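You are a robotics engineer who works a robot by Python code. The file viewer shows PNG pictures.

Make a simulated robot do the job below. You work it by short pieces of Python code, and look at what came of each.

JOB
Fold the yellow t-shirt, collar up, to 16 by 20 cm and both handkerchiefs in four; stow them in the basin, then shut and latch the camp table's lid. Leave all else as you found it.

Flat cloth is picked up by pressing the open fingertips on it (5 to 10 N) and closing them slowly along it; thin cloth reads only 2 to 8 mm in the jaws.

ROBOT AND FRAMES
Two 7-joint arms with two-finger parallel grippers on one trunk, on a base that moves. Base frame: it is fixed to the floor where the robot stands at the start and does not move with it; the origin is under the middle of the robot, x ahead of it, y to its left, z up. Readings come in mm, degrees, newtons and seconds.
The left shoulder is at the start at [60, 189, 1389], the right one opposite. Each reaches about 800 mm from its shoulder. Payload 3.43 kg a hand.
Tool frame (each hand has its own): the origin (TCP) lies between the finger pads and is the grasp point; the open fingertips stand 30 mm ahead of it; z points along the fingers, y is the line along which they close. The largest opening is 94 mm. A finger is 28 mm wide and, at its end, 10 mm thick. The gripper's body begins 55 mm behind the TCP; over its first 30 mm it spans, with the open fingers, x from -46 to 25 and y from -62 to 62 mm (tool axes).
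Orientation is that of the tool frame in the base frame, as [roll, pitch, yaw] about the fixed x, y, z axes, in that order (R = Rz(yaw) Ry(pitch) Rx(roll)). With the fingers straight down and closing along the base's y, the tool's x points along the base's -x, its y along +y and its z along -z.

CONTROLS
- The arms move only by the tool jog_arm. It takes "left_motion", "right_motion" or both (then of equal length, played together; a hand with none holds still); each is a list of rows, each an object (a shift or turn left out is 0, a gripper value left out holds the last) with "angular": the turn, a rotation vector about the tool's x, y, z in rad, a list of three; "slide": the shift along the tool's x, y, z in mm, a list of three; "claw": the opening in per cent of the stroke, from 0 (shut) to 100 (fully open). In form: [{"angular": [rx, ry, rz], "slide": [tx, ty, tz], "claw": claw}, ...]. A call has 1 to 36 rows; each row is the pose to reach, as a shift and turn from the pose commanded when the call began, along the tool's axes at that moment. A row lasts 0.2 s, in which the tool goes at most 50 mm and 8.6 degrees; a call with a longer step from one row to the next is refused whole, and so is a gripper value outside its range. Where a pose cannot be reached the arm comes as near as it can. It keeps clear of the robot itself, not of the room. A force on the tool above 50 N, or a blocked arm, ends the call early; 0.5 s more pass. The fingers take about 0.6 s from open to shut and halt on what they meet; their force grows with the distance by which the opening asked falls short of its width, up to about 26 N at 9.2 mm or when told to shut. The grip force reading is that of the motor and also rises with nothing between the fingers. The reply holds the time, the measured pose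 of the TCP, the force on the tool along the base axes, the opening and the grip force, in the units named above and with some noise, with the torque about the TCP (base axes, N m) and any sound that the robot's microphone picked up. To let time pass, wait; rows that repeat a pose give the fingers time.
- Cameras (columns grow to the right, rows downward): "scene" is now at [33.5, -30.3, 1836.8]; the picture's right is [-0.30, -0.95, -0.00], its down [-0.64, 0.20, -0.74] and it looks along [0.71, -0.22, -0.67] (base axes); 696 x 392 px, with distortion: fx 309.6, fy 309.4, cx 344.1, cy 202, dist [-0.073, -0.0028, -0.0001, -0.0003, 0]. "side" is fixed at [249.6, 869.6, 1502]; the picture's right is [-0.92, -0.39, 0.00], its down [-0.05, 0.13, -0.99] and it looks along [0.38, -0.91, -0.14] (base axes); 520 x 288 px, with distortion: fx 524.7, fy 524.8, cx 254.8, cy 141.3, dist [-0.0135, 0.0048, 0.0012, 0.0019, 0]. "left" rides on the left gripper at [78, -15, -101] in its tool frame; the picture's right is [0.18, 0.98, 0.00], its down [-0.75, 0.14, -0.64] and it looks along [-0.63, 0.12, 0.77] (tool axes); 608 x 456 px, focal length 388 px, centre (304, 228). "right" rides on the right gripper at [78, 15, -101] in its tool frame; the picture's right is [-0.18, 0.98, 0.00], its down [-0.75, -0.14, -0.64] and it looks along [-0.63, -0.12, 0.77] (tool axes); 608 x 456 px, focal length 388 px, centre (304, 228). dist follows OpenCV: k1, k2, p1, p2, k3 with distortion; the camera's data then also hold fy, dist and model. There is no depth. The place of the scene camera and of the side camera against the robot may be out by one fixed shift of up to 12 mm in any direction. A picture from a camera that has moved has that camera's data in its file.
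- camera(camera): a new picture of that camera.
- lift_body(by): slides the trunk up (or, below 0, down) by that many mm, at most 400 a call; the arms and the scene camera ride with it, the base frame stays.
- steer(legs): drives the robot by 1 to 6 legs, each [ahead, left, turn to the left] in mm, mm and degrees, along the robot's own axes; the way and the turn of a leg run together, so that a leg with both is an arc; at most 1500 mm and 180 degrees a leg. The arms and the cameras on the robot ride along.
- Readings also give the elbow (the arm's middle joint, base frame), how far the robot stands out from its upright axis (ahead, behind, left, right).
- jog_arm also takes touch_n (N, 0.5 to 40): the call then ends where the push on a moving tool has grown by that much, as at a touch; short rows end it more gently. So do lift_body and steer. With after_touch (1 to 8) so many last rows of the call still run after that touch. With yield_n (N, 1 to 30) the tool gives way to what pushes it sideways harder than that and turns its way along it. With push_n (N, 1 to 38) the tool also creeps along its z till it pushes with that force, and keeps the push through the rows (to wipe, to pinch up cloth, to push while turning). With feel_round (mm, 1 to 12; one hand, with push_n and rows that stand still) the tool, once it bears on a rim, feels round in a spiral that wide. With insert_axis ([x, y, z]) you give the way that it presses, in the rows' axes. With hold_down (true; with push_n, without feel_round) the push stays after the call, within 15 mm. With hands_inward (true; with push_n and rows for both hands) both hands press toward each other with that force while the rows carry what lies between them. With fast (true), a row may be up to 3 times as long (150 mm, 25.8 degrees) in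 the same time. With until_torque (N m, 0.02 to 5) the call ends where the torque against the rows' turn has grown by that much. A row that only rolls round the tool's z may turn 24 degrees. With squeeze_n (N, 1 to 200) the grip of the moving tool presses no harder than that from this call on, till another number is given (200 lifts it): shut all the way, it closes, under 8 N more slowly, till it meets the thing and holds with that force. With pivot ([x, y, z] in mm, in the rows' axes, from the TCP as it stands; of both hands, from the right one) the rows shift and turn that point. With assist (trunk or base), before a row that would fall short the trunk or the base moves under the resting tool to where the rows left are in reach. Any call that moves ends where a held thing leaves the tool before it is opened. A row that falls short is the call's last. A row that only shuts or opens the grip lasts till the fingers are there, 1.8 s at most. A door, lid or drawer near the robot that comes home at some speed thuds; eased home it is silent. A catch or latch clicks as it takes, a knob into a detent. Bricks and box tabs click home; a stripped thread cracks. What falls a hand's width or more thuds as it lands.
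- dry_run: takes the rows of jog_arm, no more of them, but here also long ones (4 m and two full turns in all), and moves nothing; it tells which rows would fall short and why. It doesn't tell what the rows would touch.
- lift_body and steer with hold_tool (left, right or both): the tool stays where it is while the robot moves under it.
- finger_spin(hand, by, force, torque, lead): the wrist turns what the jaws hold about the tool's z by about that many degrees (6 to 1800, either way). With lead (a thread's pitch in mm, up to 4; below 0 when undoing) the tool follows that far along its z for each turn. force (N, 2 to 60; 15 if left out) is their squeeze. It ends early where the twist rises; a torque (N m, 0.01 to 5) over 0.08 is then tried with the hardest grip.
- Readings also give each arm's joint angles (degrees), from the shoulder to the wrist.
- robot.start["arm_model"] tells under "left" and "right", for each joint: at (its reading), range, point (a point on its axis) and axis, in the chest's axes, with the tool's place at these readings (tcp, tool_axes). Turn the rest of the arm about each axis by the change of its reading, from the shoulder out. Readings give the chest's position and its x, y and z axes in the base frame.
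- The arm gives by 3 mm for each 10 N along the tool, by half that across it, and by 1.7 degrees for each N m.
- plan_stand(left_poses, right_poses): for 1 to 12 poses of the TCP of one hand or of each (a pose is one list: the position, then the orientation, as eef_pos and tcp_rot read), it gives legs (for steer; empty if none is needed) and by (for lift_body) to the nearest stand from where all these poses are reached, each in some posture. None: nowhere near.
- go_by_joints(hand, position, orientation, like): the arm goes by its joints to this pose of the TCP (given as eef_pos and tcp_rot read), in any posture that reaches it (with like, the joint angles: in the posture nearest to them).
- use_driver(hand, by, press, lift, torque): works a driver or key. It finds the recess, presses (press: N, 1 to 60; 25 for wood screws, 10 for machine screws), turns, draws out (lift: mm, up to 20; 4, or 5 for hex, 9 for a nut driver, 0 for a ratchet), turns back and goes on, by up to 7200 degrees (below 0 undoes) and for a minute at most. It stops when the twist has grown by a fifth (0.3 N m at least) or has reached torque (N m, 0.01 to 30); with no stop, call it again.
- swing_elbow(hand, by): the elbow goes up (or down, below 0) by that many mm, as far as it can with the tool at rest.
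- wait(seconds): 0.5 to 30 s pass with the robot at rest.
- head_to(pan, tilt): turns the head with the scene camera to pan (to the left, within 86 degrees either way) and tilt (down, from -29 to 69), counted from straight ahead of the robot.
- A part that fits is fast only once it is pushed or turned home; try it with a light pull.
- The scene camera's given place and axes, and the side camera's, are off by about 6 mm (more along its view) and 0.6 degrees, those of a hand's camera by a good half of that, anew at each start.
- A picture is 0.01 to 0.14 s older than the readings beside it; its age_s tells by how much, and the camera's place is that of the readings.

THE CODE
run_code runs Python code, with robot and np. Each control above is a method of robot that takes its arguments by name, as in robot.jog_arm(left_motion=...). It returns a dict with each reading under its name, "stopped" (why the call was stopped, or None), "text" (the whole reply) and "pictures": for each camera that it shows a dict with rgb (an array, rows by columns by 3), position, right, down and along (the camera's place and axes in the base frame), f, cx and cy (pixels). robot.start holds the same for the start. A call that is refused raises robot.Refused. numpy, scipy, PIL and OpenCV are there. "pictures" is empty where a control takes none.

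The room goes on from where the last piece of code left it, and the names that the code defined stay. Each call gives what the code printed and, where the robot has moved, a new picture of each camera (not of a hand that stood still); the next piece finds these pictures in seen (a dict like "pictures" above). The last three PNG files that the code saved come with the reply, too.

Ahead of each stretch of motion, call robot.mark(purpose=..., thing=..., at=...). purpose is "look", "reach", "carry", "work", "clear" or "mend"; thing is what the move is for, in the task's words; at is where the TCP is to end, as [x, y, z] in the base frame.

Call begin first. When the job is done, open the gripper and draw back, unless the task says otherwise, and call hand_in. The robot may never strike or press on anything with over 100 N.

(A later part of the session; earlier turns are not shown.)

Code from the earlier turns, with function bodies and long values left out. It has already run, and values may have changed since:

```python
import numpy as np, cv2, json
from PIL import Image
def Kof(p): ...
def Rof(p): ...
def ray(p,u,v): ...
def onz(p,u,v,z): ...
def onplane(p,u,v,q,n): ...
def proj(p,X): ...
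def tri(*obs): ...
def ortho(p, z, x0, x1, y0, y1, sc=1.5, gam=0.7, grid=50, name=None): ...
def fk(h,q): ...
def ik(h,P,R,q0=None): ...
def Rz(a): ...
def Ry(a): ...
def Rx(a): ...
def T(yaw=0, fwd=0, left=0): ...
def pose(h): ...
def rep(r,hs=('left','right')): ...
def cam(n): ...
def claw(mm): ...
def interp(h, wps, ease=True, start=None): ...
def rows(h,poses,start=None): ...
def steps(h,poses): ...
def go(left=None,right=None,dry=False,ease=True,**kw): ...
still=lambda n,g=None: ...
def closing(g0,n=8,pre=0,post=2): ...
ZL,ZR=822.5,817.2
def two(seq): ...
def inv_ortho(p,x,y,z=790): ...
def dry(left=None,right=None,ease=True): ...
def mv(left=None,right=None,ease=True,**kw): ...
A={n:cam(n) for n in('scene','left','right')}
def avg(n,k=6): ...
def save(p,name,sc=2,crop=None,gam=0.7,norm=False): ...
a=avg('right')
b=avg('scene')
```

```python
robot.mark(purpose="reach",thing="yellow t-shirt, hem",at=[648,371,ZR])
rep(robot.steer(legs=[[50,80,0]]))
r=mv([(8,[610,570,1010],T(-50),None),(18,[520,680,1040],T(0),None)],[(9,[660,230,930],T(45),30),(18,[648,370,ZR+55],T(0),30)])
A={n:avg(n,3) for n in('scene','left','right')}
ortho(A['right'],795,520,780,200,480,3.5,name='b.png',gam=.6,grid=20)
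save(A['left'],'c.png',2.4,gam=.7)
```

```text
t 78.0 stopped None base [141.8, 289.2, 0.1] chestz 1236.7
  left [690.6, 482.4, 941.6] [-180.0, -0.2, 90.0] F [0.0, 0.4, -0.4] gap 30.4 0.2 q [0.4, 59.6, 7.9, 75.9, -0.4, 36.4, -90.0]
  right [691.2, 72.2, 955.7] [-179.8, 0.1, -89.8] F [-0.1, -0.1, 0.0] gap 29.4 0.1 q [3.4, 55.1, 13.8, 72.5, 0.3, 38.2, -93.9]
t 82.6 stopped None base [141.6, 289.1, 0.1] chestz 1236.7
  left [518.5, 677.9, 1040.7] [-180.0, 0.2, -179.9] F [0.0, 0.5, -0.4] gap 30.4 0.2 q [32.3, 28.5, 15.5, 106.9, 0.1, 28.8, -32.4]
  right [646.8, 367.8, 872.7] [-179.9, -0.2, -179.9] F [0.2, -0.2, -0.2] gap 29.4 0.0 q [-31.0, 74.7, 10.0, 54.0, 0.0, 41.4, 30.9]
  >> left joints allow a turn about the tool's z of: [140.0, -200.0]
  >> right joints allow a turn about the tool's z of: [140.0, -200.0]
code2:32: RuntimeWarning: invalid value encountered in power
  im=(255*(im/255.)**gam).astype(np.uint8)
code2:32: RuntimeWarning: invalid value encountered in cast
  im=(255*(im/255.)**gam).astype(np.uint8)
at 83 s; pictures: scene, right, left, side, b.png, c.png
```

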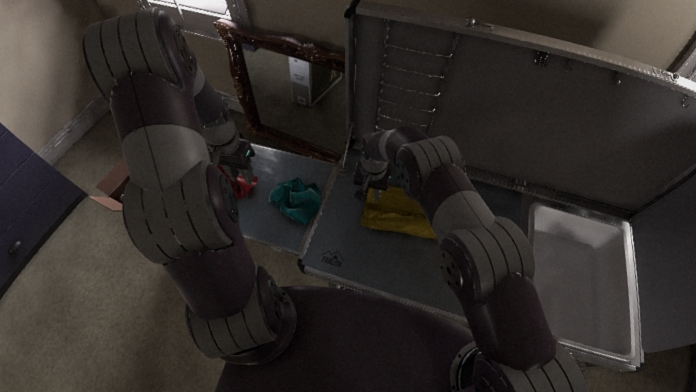

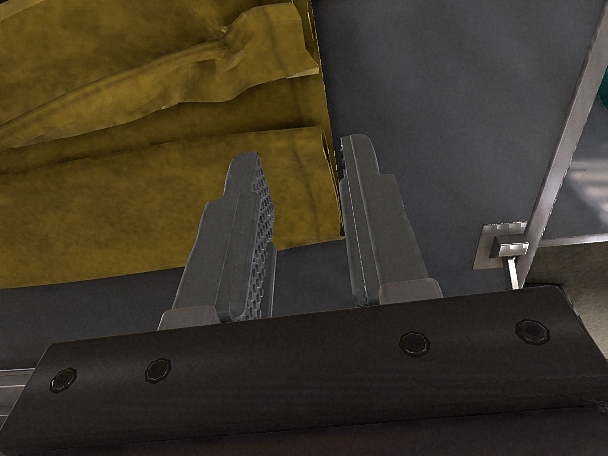

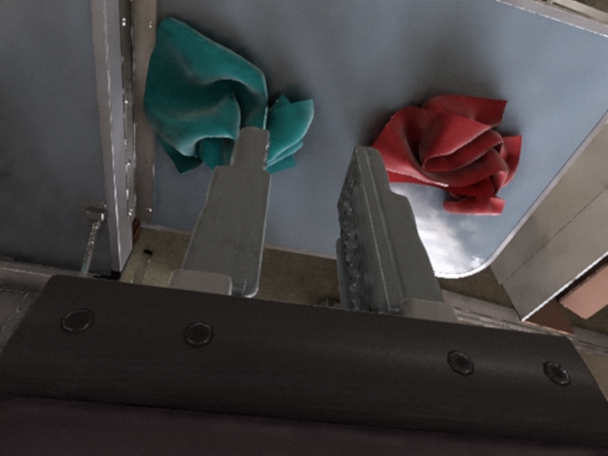

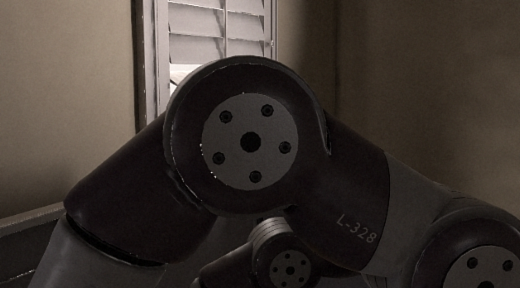

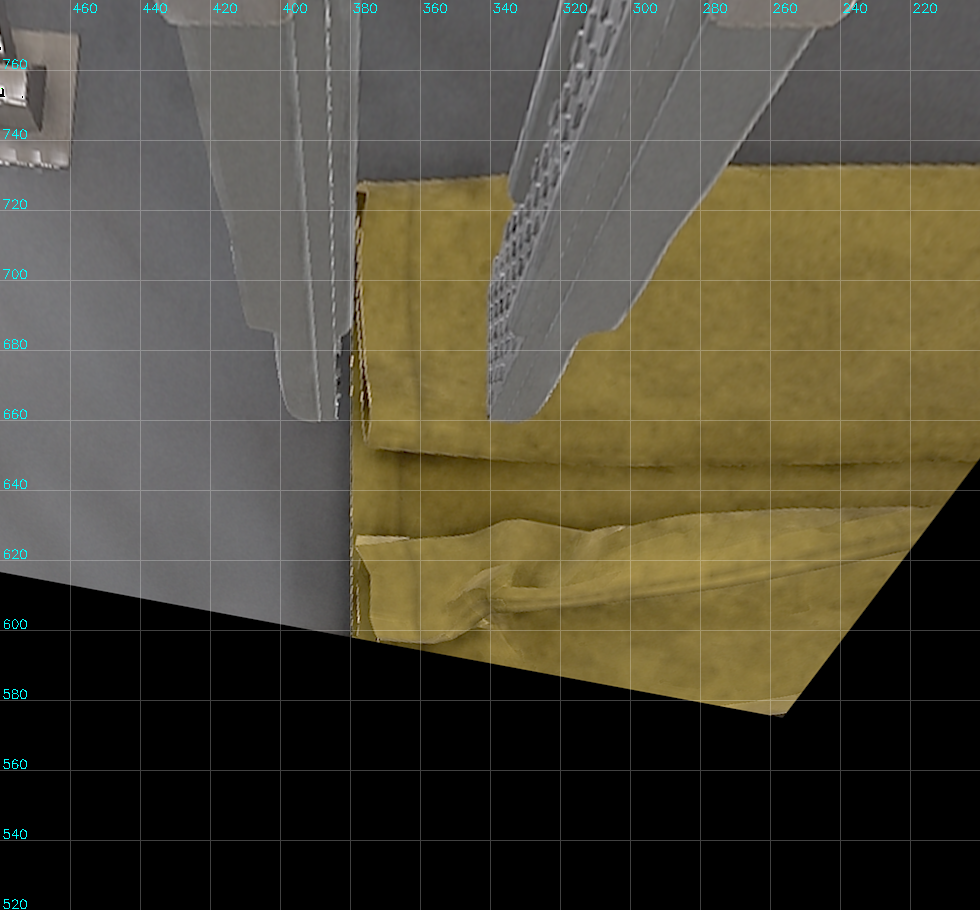

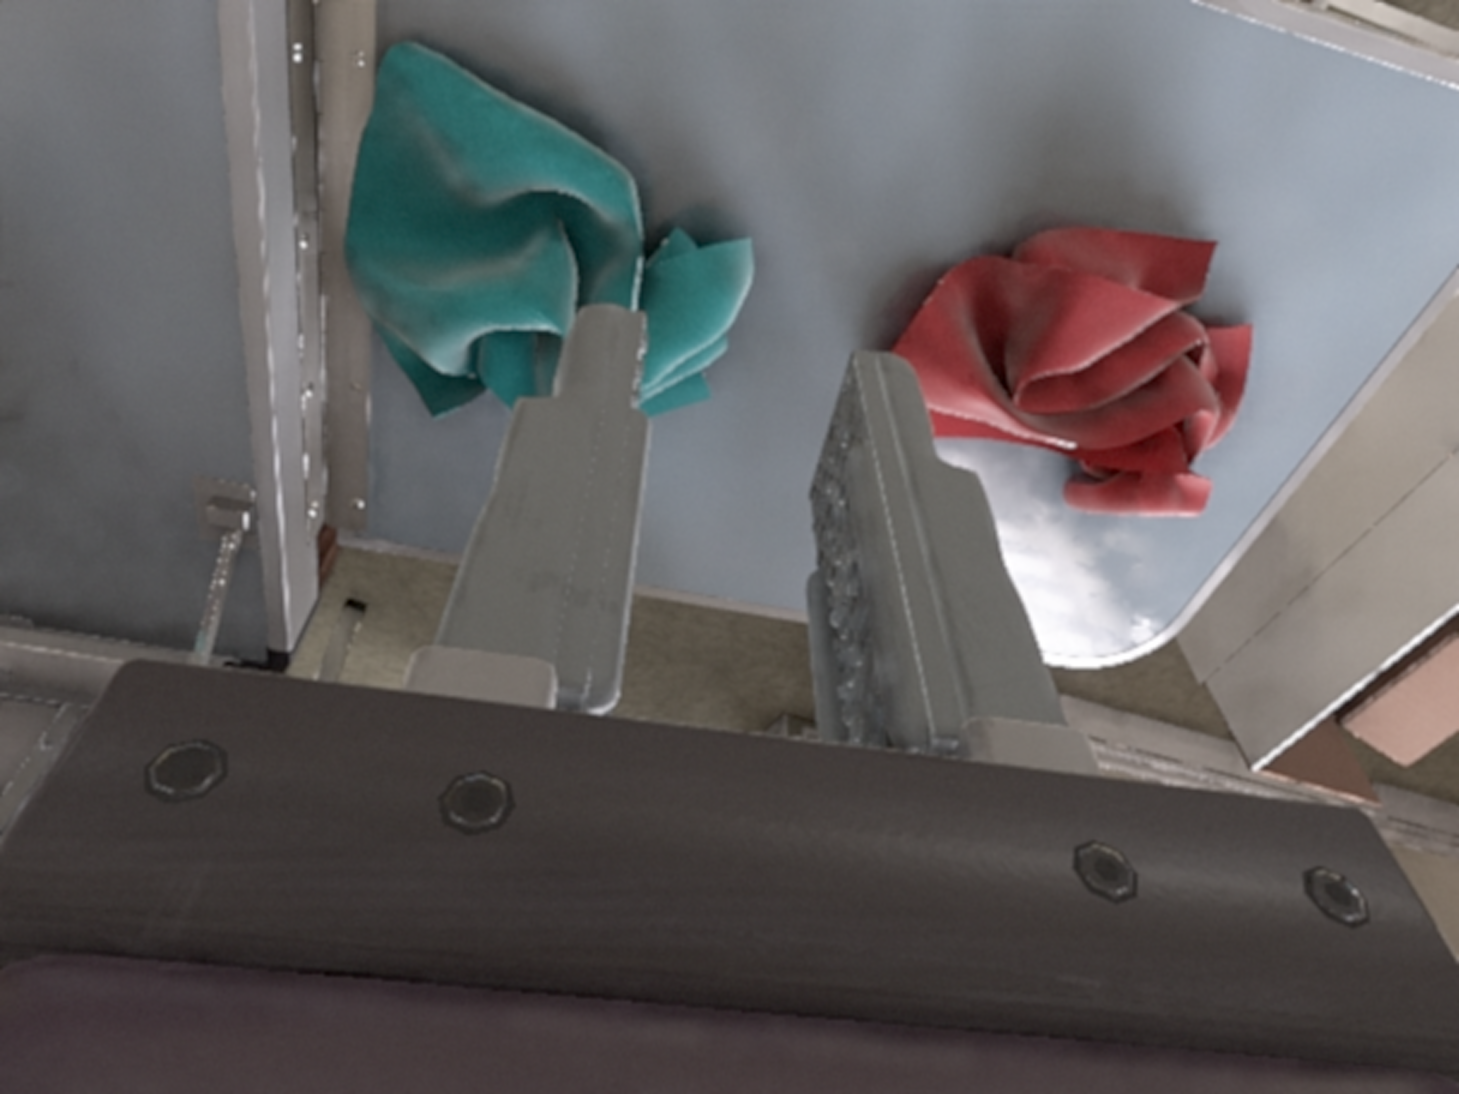

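```python
H1=A
r=mv(None,[(5,[653,367,ZR+8],T(0),30)])
r=rep(robot.jog_arm(right_motion=still(6),push_n=7),['right'])
save(cam('right'),'a.png',4,crop=(180,40,440,260),gam=.6)
r=rep(robot.jog_arm(right_motion=closing(30,6,post=1),push_n=7),['right'])
save(cam('right'),'b.png',4,crop=(180,40,440,260),gam=.6)
```

```text
t 83.9 stopped None base [141.6, 289.1, 0.1] chestz 1236.7
  right [653.4, 367.3, 825.1] [-179.9, 0.1, -179.9] F [0.1, -0.6, -0.1] gap 29.4 0.2 q [-30.6, 85.4, 7.3, 44.8, -0.2, 42.3, 30.7]
  >> right joints allow a turn about the tool's z of: [140.0, -200.0]
t 85.3 stopped None base [141.6, 289.1, 0.1] chestz 1236.8
  right [653.8, 367.8, 818.1] [-179.8, 0.4, -180.0] F [-0.6, -0.3, 7.3] gap 29.4 0.1 q [-30.8, 87.3, 6.7, 43.1, -0.6, 42.5, 31.1]
  >> right joints allow a turn about the tool's z of: [140.0, -200.0]
t 92.5 stopped None base [141.6, 289.1, 0.1] chestz 1236.8
  right [653.9, 367.6, 818.2] [179.7, 0.5, 179.9] F [-0.6, 0.0, 7.1] gap 6.8 4.9 q [-30.6, 87.0, 7.0, 43.5, 0.0, 41.9, 30.7]
  >> right joints allow a turn about the tool's z of: [140.0, -200.0]
at 93 s; pictures: scene, right, side, a.png, b.png
```

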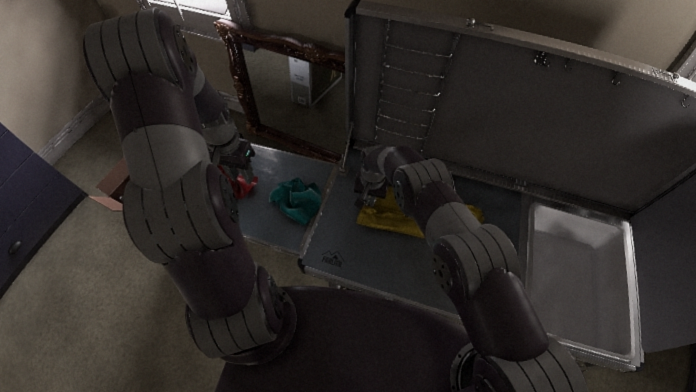

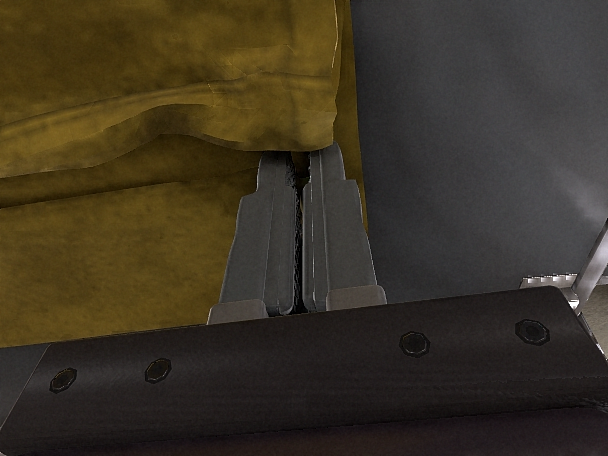

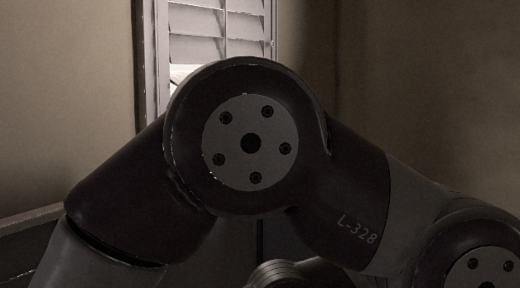

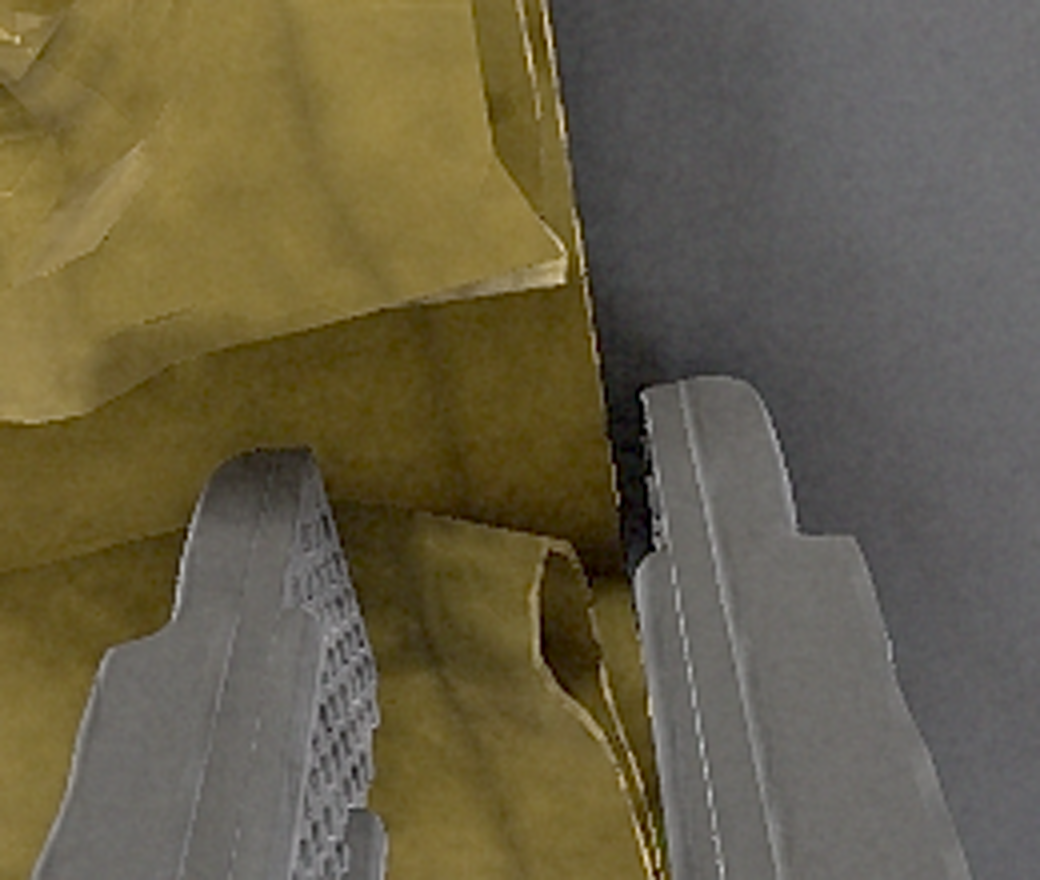

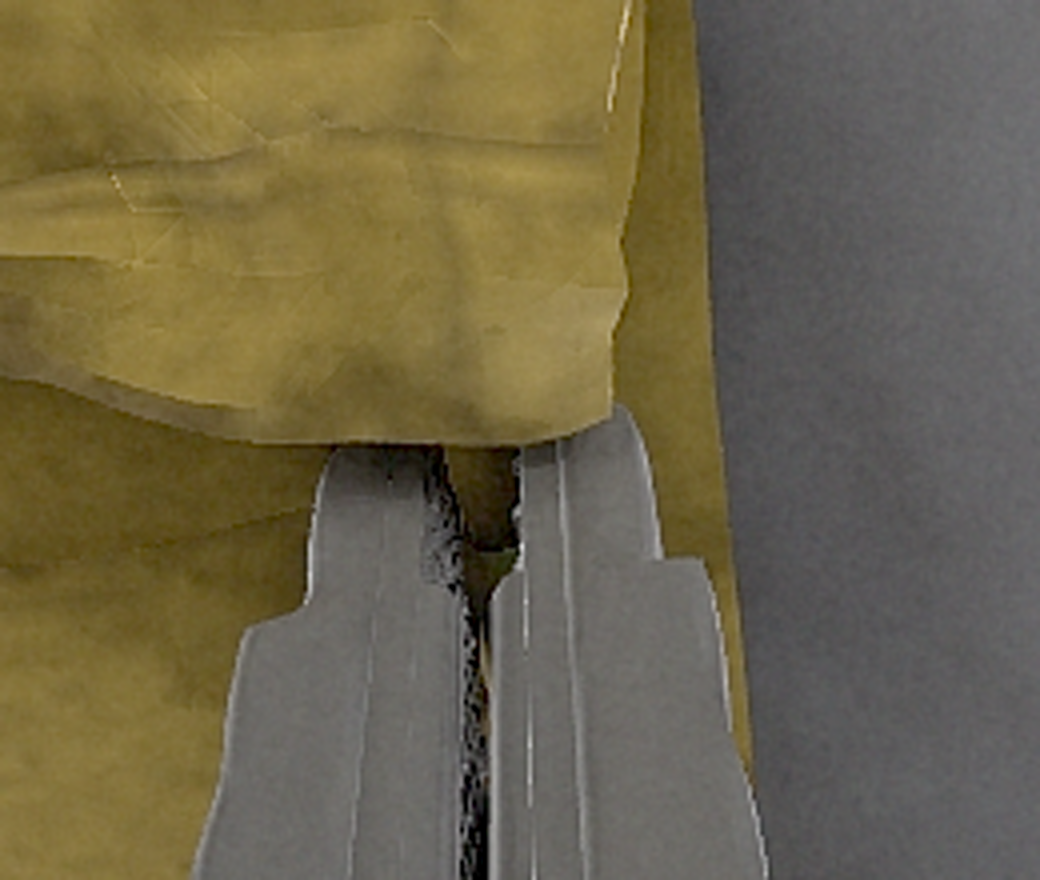

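```python
robot.mark(purpose="work",thing="yellow t-shirt: fold hem to collar",at=[650,40,ZR+35])
r=rep(robot.jog_arm(right_motion=still(1,0)),['right'])
r=mv(None,[(6,[652,360,ZR+40],T(0),0)])
save(avg('right',2),'a.png',2.4,gam=.6)
save(avg('scene'),'b.png',8,crop=(335,150,500,255),gam=.8,norm=True)
```

```text
t 92.8 stopped None base [141.6, 289.1, 0.1] chestz 1236.8
  right [653.9, 367.6, 818.2] [179.7, 0.5, 179.9] F [-0.5, 0.1, 7.4] gap 6.8 4.5 q [-30.6, 87.0, 7.0, 43.5, 0.0, 41.9, 30.7]
  >> right joints allow a turn about the tool's z of: [140.0, -200.0]
t 94.4 stopped None base [141.6, 289.1, 0.1] chestz 1236.6
  right [651.2, 359.8, 855.2] [179.9, -0.1, 179.9] F [0.0, -0.3, 0.3] gap 4.3 17.8 q [-30.0, 77.5, 10.0, 51.5, 0.2, 40.8, 29.9]
  >> right joints allow a turn about the tool's z of: [140.0, -200.0]
at 95 s; pictures: scene, right, side, a.png, b.png
```

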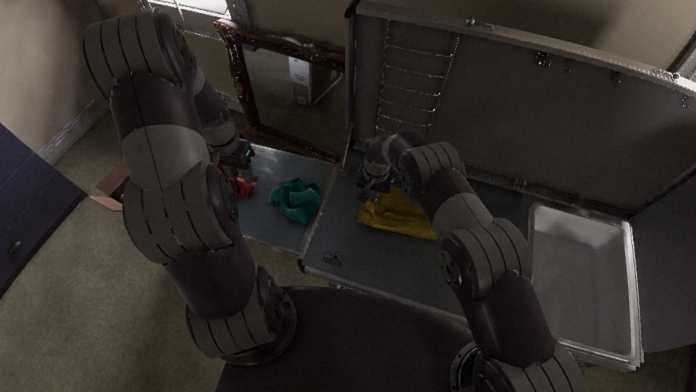

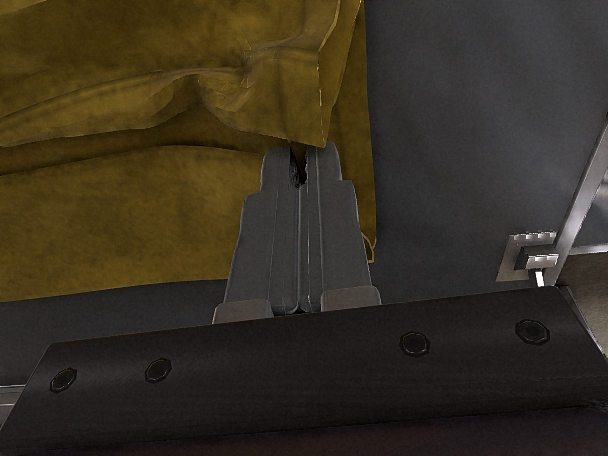

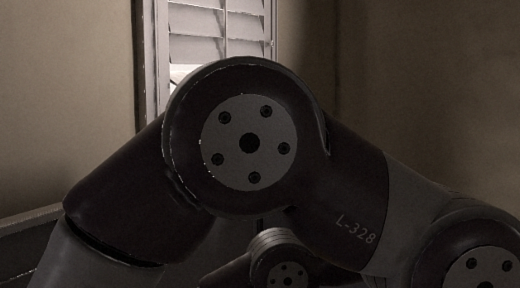

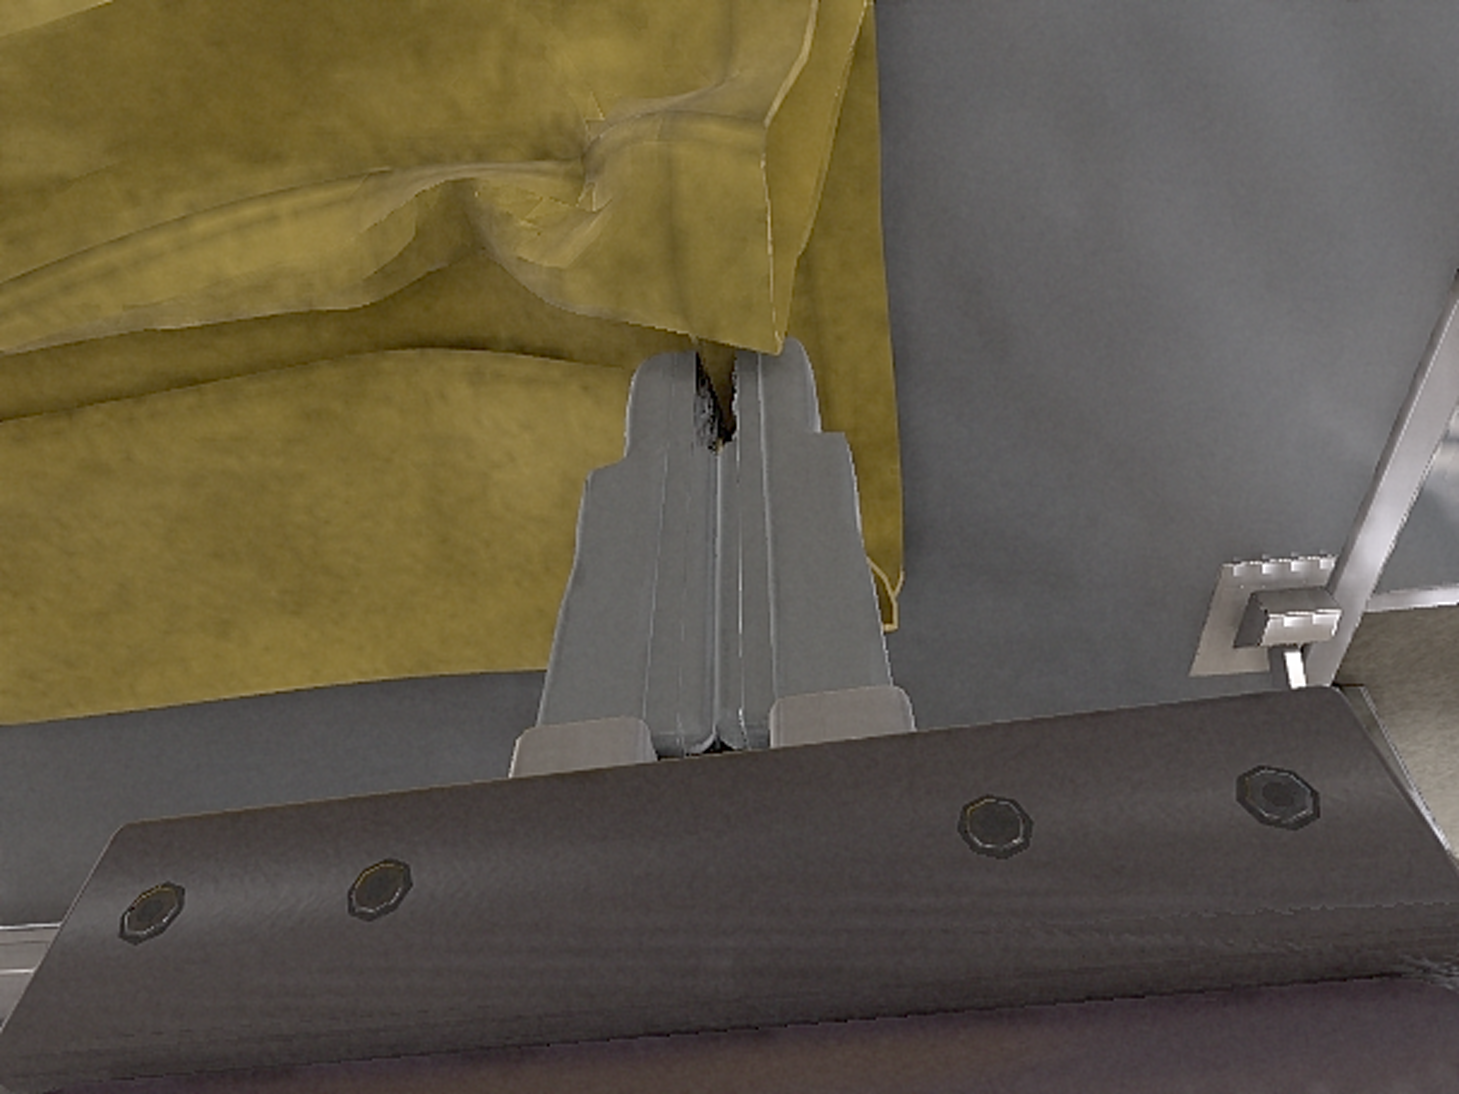

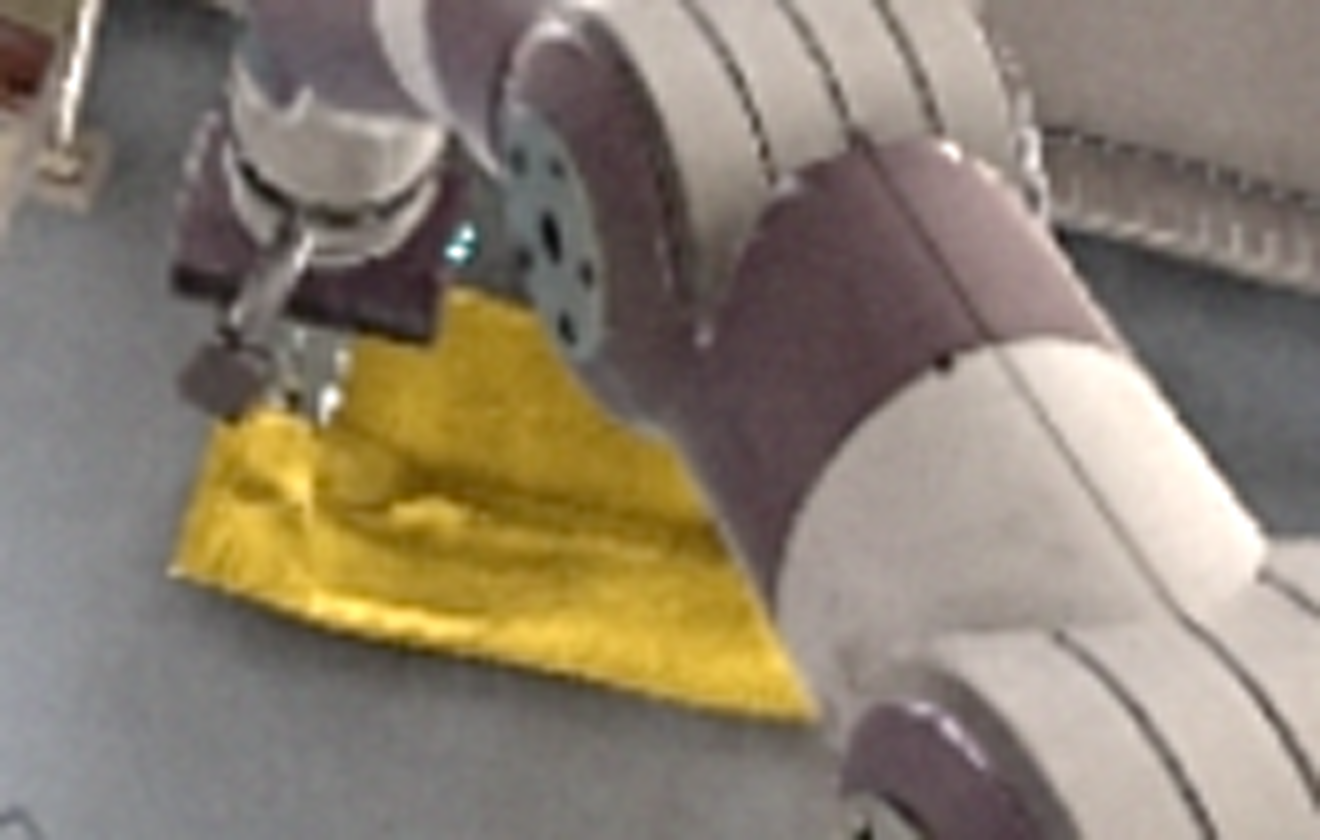

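```python
p=cam('right')
print(onz(p,880/2.4,200/2.4,789),onz(p,900/2.4,450/2.4,789),onz(p,875/2.4,10/2.4,789))
robot.mark(purpose="mend",thing="yellow t-shirt, hem: grip all layers",at=[652,360,ZR])
r=mv(None,[(4,[653,367,ZR+10],T(0),0),(7,[653,364,ZR+14],T(0),38)])
p=avg('right',2);save(p,'a.png',2.4,gam=.6)
ortho(p,790,560,760,280,440,5,name='b.png',gam=.6,grid=10)
```

```text
[635.8 389.9 789. ] [690.1 389.6 789. ] [605.8 391.7 789. ]
t 96.5 stopped None base [141.6, 289.1, 0.1] chestz 1236.6
  right [652.9, 364.1, 830.5] [-179.7, -0.2, 180.0] F [-0.1, 0.1, 0.1] gap 38.1 0.1 q [-30.4, 83.9, 8.0, 45.8, -0.2, 42.4, 30.6]
  >> right joints allow a turn about the tool's z of: [140.0, -200.0]
at 97 s; pictures: scene, right, side, a.png, b.png
```

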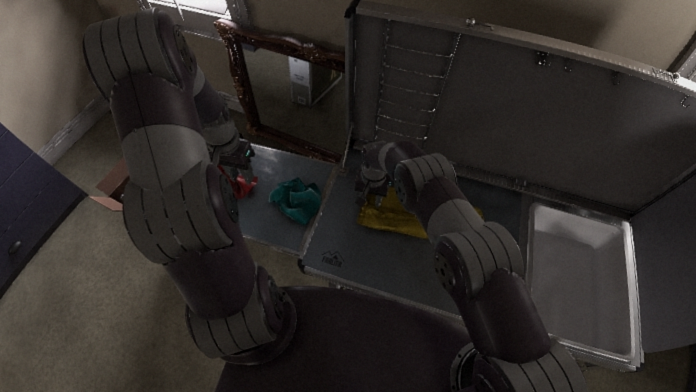

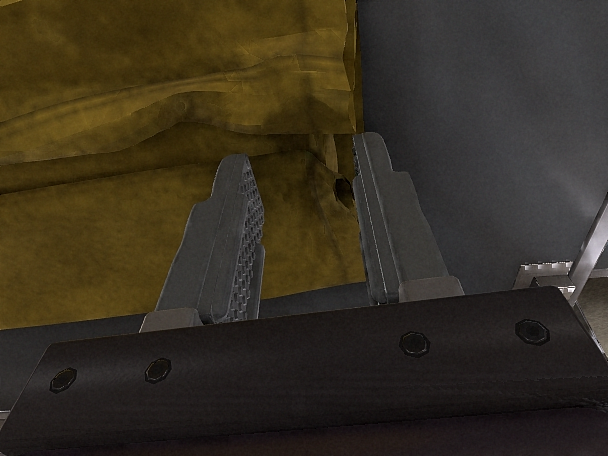

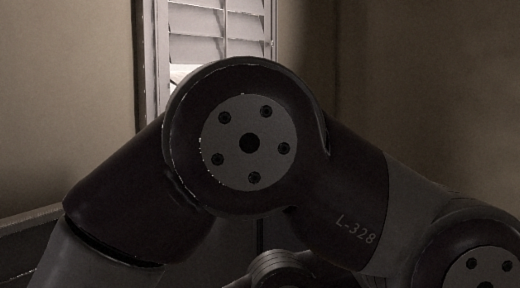

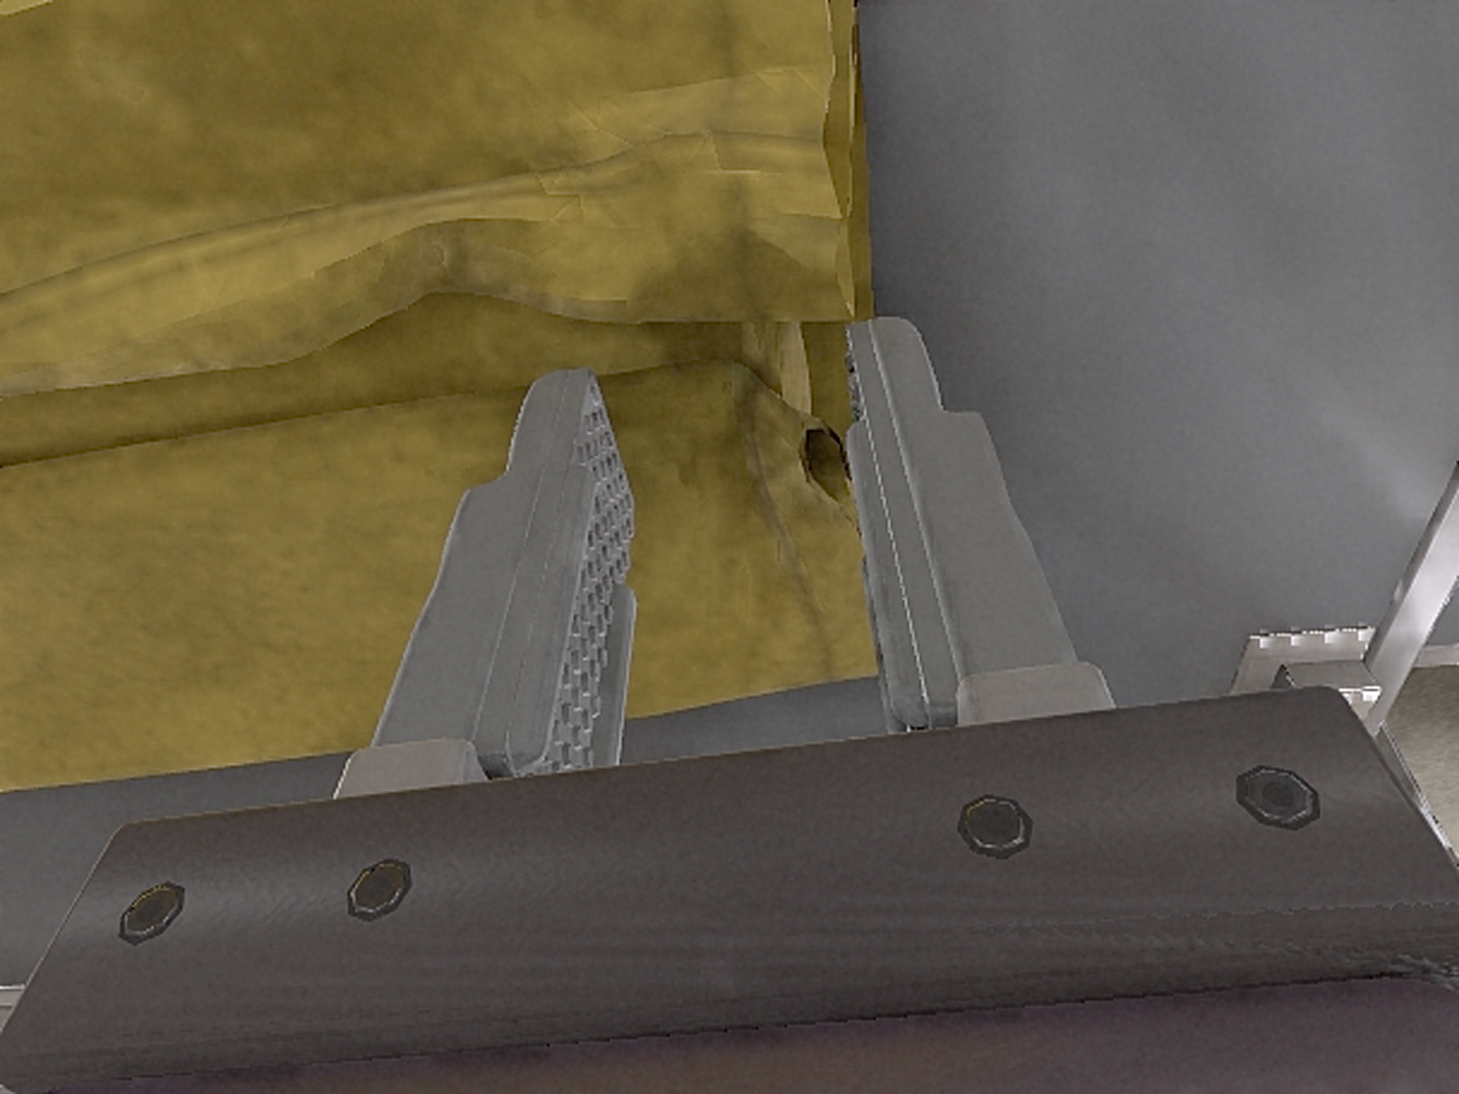

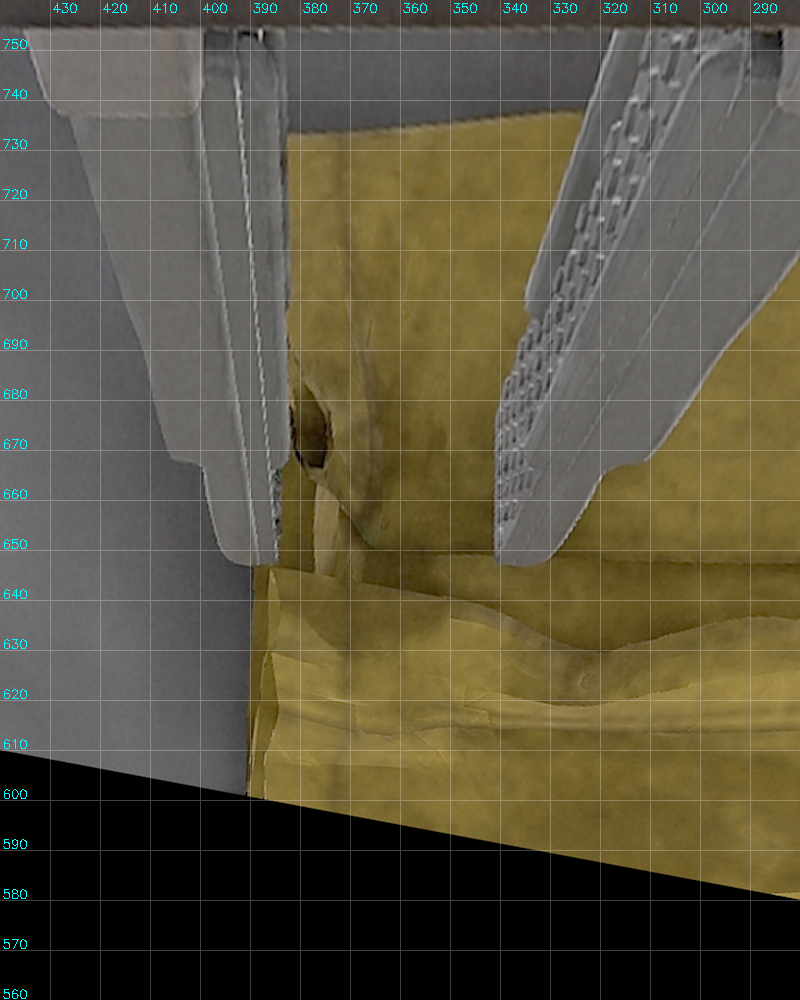

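```python
r=mv(None,[(3,[653,361,ZR+27],T(0),38),(5,[650,353,ZR+24],T(0),38),(8,[649,352,ZR+7],T(0),38)])
r=rep(robot.jog_arm(right_motion=still(6),push_n=8),['right'])
save(cam('right'),'a.png',4,crop=(180,40,440,260),gam=.6)
r=rep(robot.jog_arm(right_motion=closing(38,7,post=1),push_n=8),['right'])
save(cam('right'),'b.png',4,crop=(180,40,440,260),gam=.6)
robot.mark(purpose="work",thing="yellow t-shirt: fold hem to collar",at=[650,60,ZR+35])
r=mv(None,[(7,[649,342,ZR+45],T(0),0)])
save(avg('right',2),'c.png',2.4,gam=.6)
```

```text
t 98.6 stopped None base [141.6, 289.1, 0.1] chestz 1236.6
  right [648.8, 352.3, 824.2] [179.8, 0.0, 180.0] F [-0.1, -0.4, 0.0] gap 38.1 0.1 q [-29.3, 81.9, 10.3, 48.7, 0.4, 38.8, 29.1]
  >> right joints allow a turn about the tool's z of: [140.0, -200.0]
t 99.9 stopped None base [141.6, 289.1, 0.1] chestz 1236.4
  right [649.7, 352.3, 818.7] [179.6, 0.2, 180.0] F [-0.9, -0.6, 8.5] gap 38.1 0.1 q [-29.3, 83.3, 9.9, 47.4, 0.4, 38.9, 29.0]
  >> right joints allow a turn about the tool's z of: [140.0, -200.0]
t 107.7 stopped None base [141.6, 289.1, 0.1] chestz 1236.4
  right [650.3, 353.0, 818.8] [179.8, 0.2, 179.9] F [0.5, -0.4, 7.2] gap 7.8 4.3 q [-29.3, 83.6, 9.7, 47.1, 0.2, 39.3, 29.3]
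  >> right joints allow a turn about the tool's z of: [140.0, -200.0]
t 109.4 stopped None base [141.6, 289.1, 0.1] chestz 1237.0
  right [647.7, 341.0, 858.8] [179.9, -0.1, -179.8] F [-0.2, -0.3, -0.3] gap 4.7 25.7 q [-28.3, 73.5, 13.0, 55.7, 0.2, 37.7, 27.9]
  >> right joints allow a turn about the tool's z of: [140.0, -200.0]
at 109 s; pictures: scene, right, side, a.png, b.png, c.png
```

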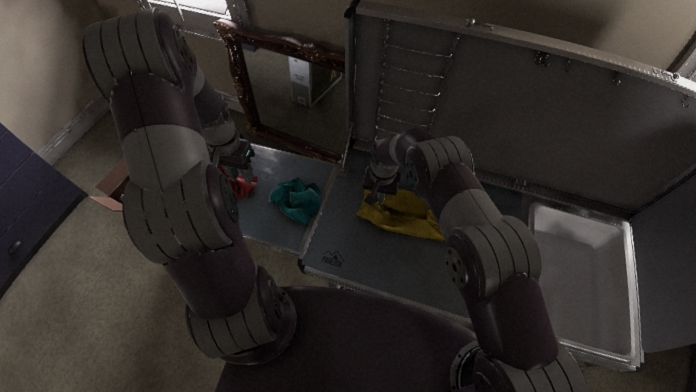

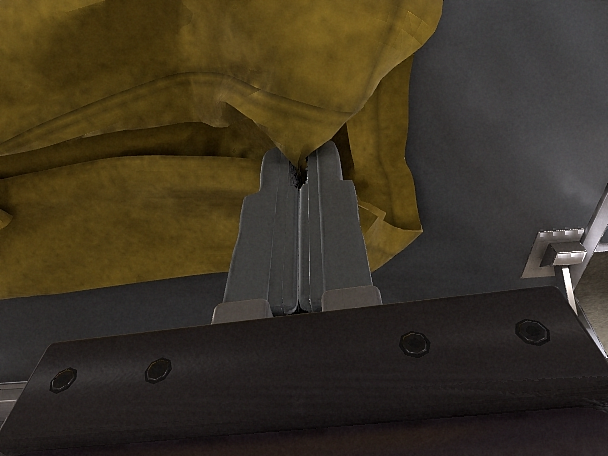

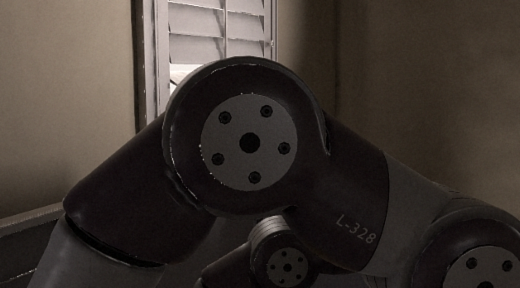

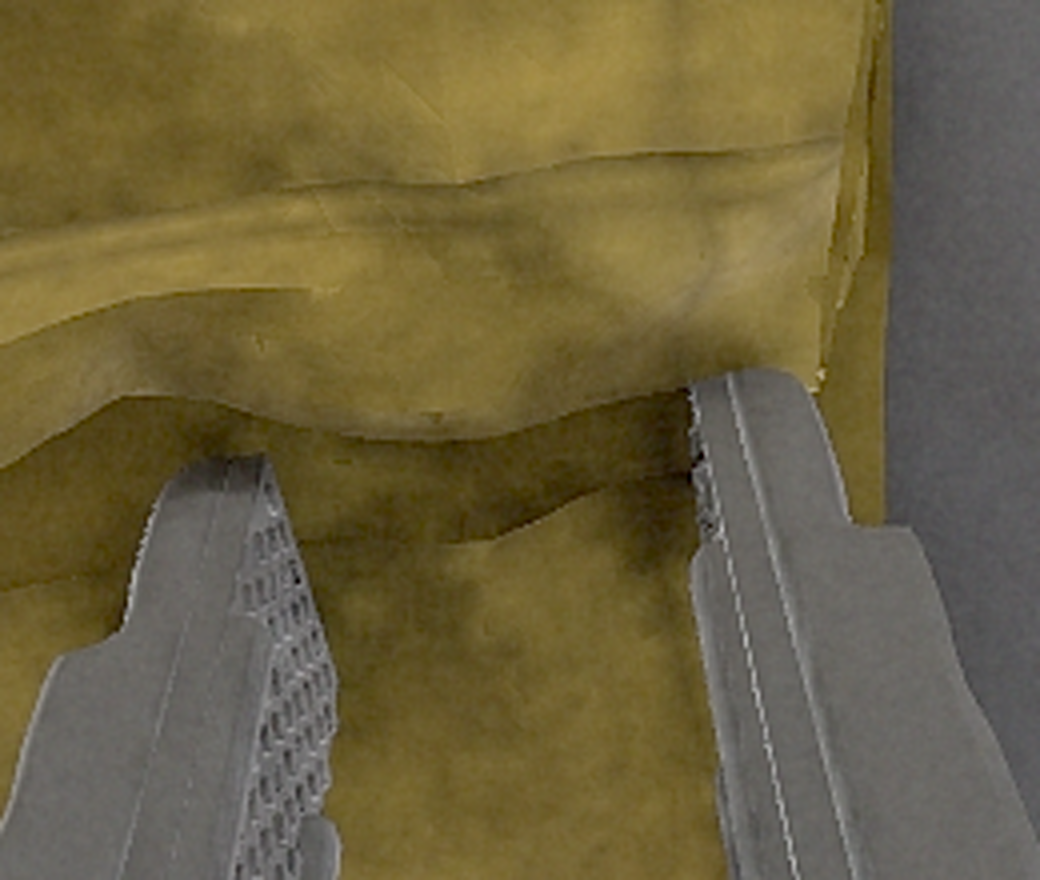

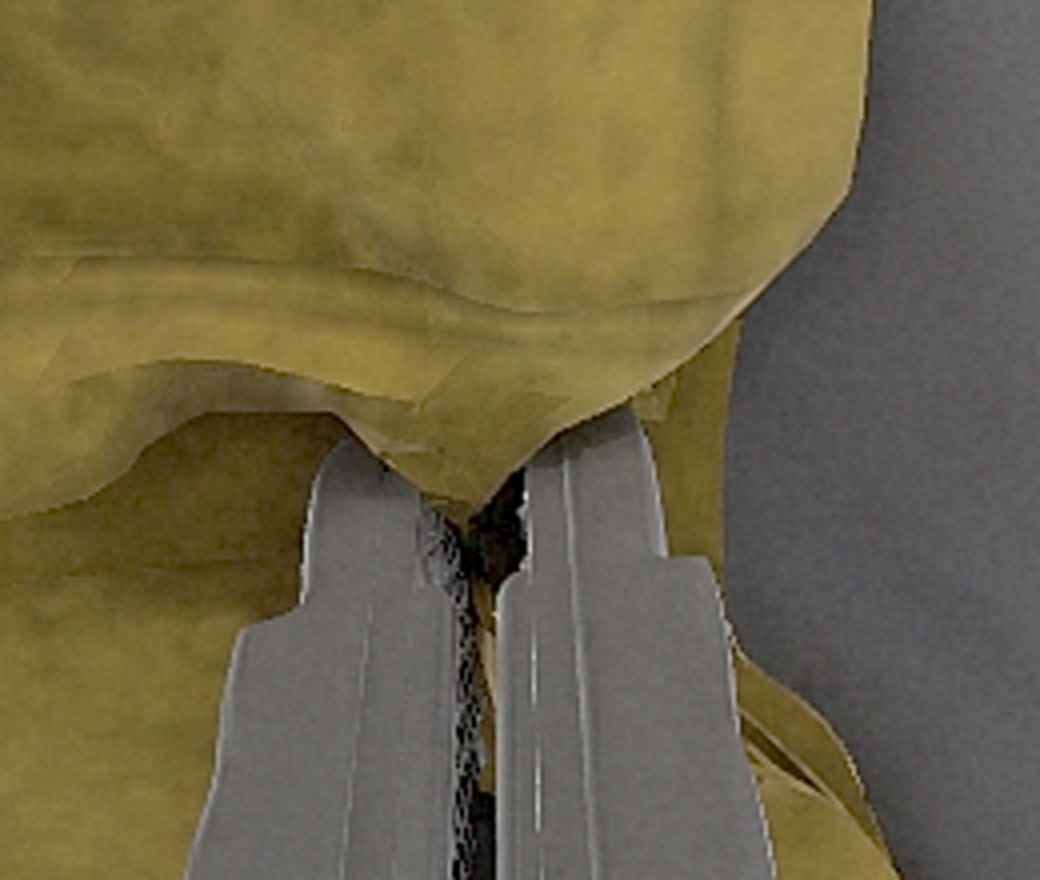

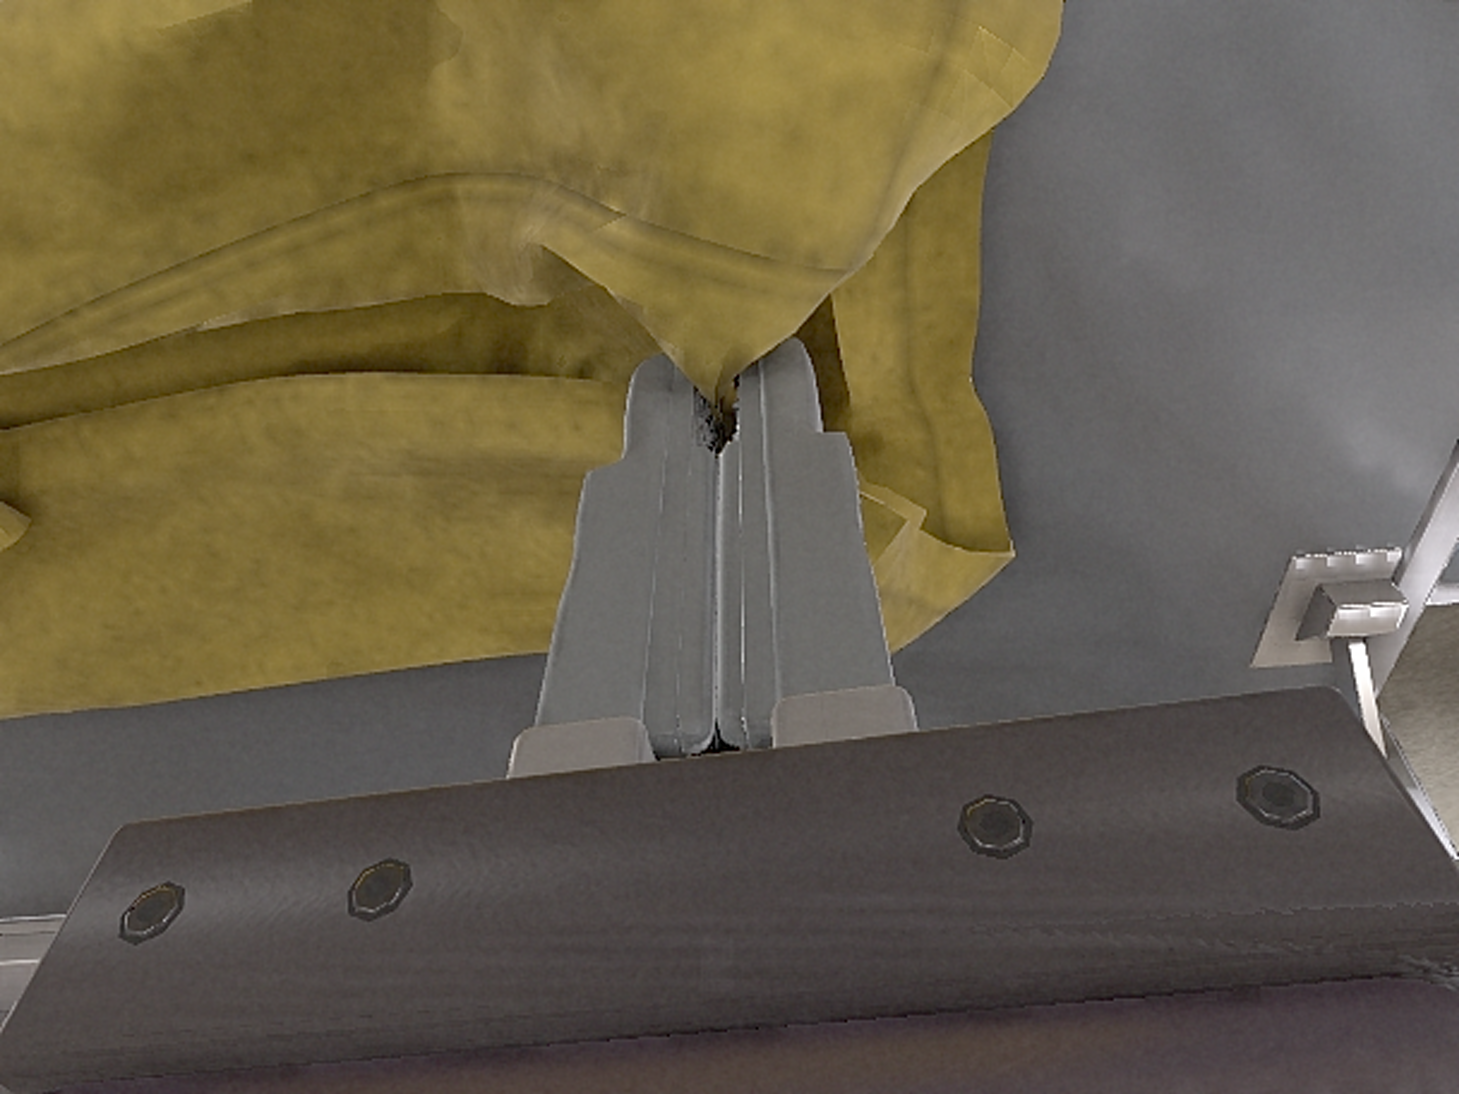

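```python
def tip(P,R): return np.array(P,float)-30*R[:,2]
TR=ZR-30;TL=ZL-30
def W(k,P,R,g=None): return (k,tip(P,R),R,g)
r=mv(None,[W(6,[649,300,TR+105],T(0,0,12),0),W(13,[649,215,TR+135],T(0,0,28),0)])
save(avg('right',2),'a.png',2.4,gam=.6)
save(avg('scene'),'b.png',8,crop=(335,150,520,265),gam=.8,norm=True)
```

```text
t 112.5 stopped None base [141.6, 289.1, 0.1] chestz 1236.6
  right [649.3, 201.3, 949.2] [152.3, -0.2, -180.0] F [0.2, -0.1, -0.3] gap 4.7 26.5 q [-0.8, 47.6, 29.1, 72.6, 46.1, 40.2, -37.5]
  >> right joints allow a turn about the tool's z of: [210.0, -140.0]
at 113 s; pictures: scene, right, side, a.png, b.png
```

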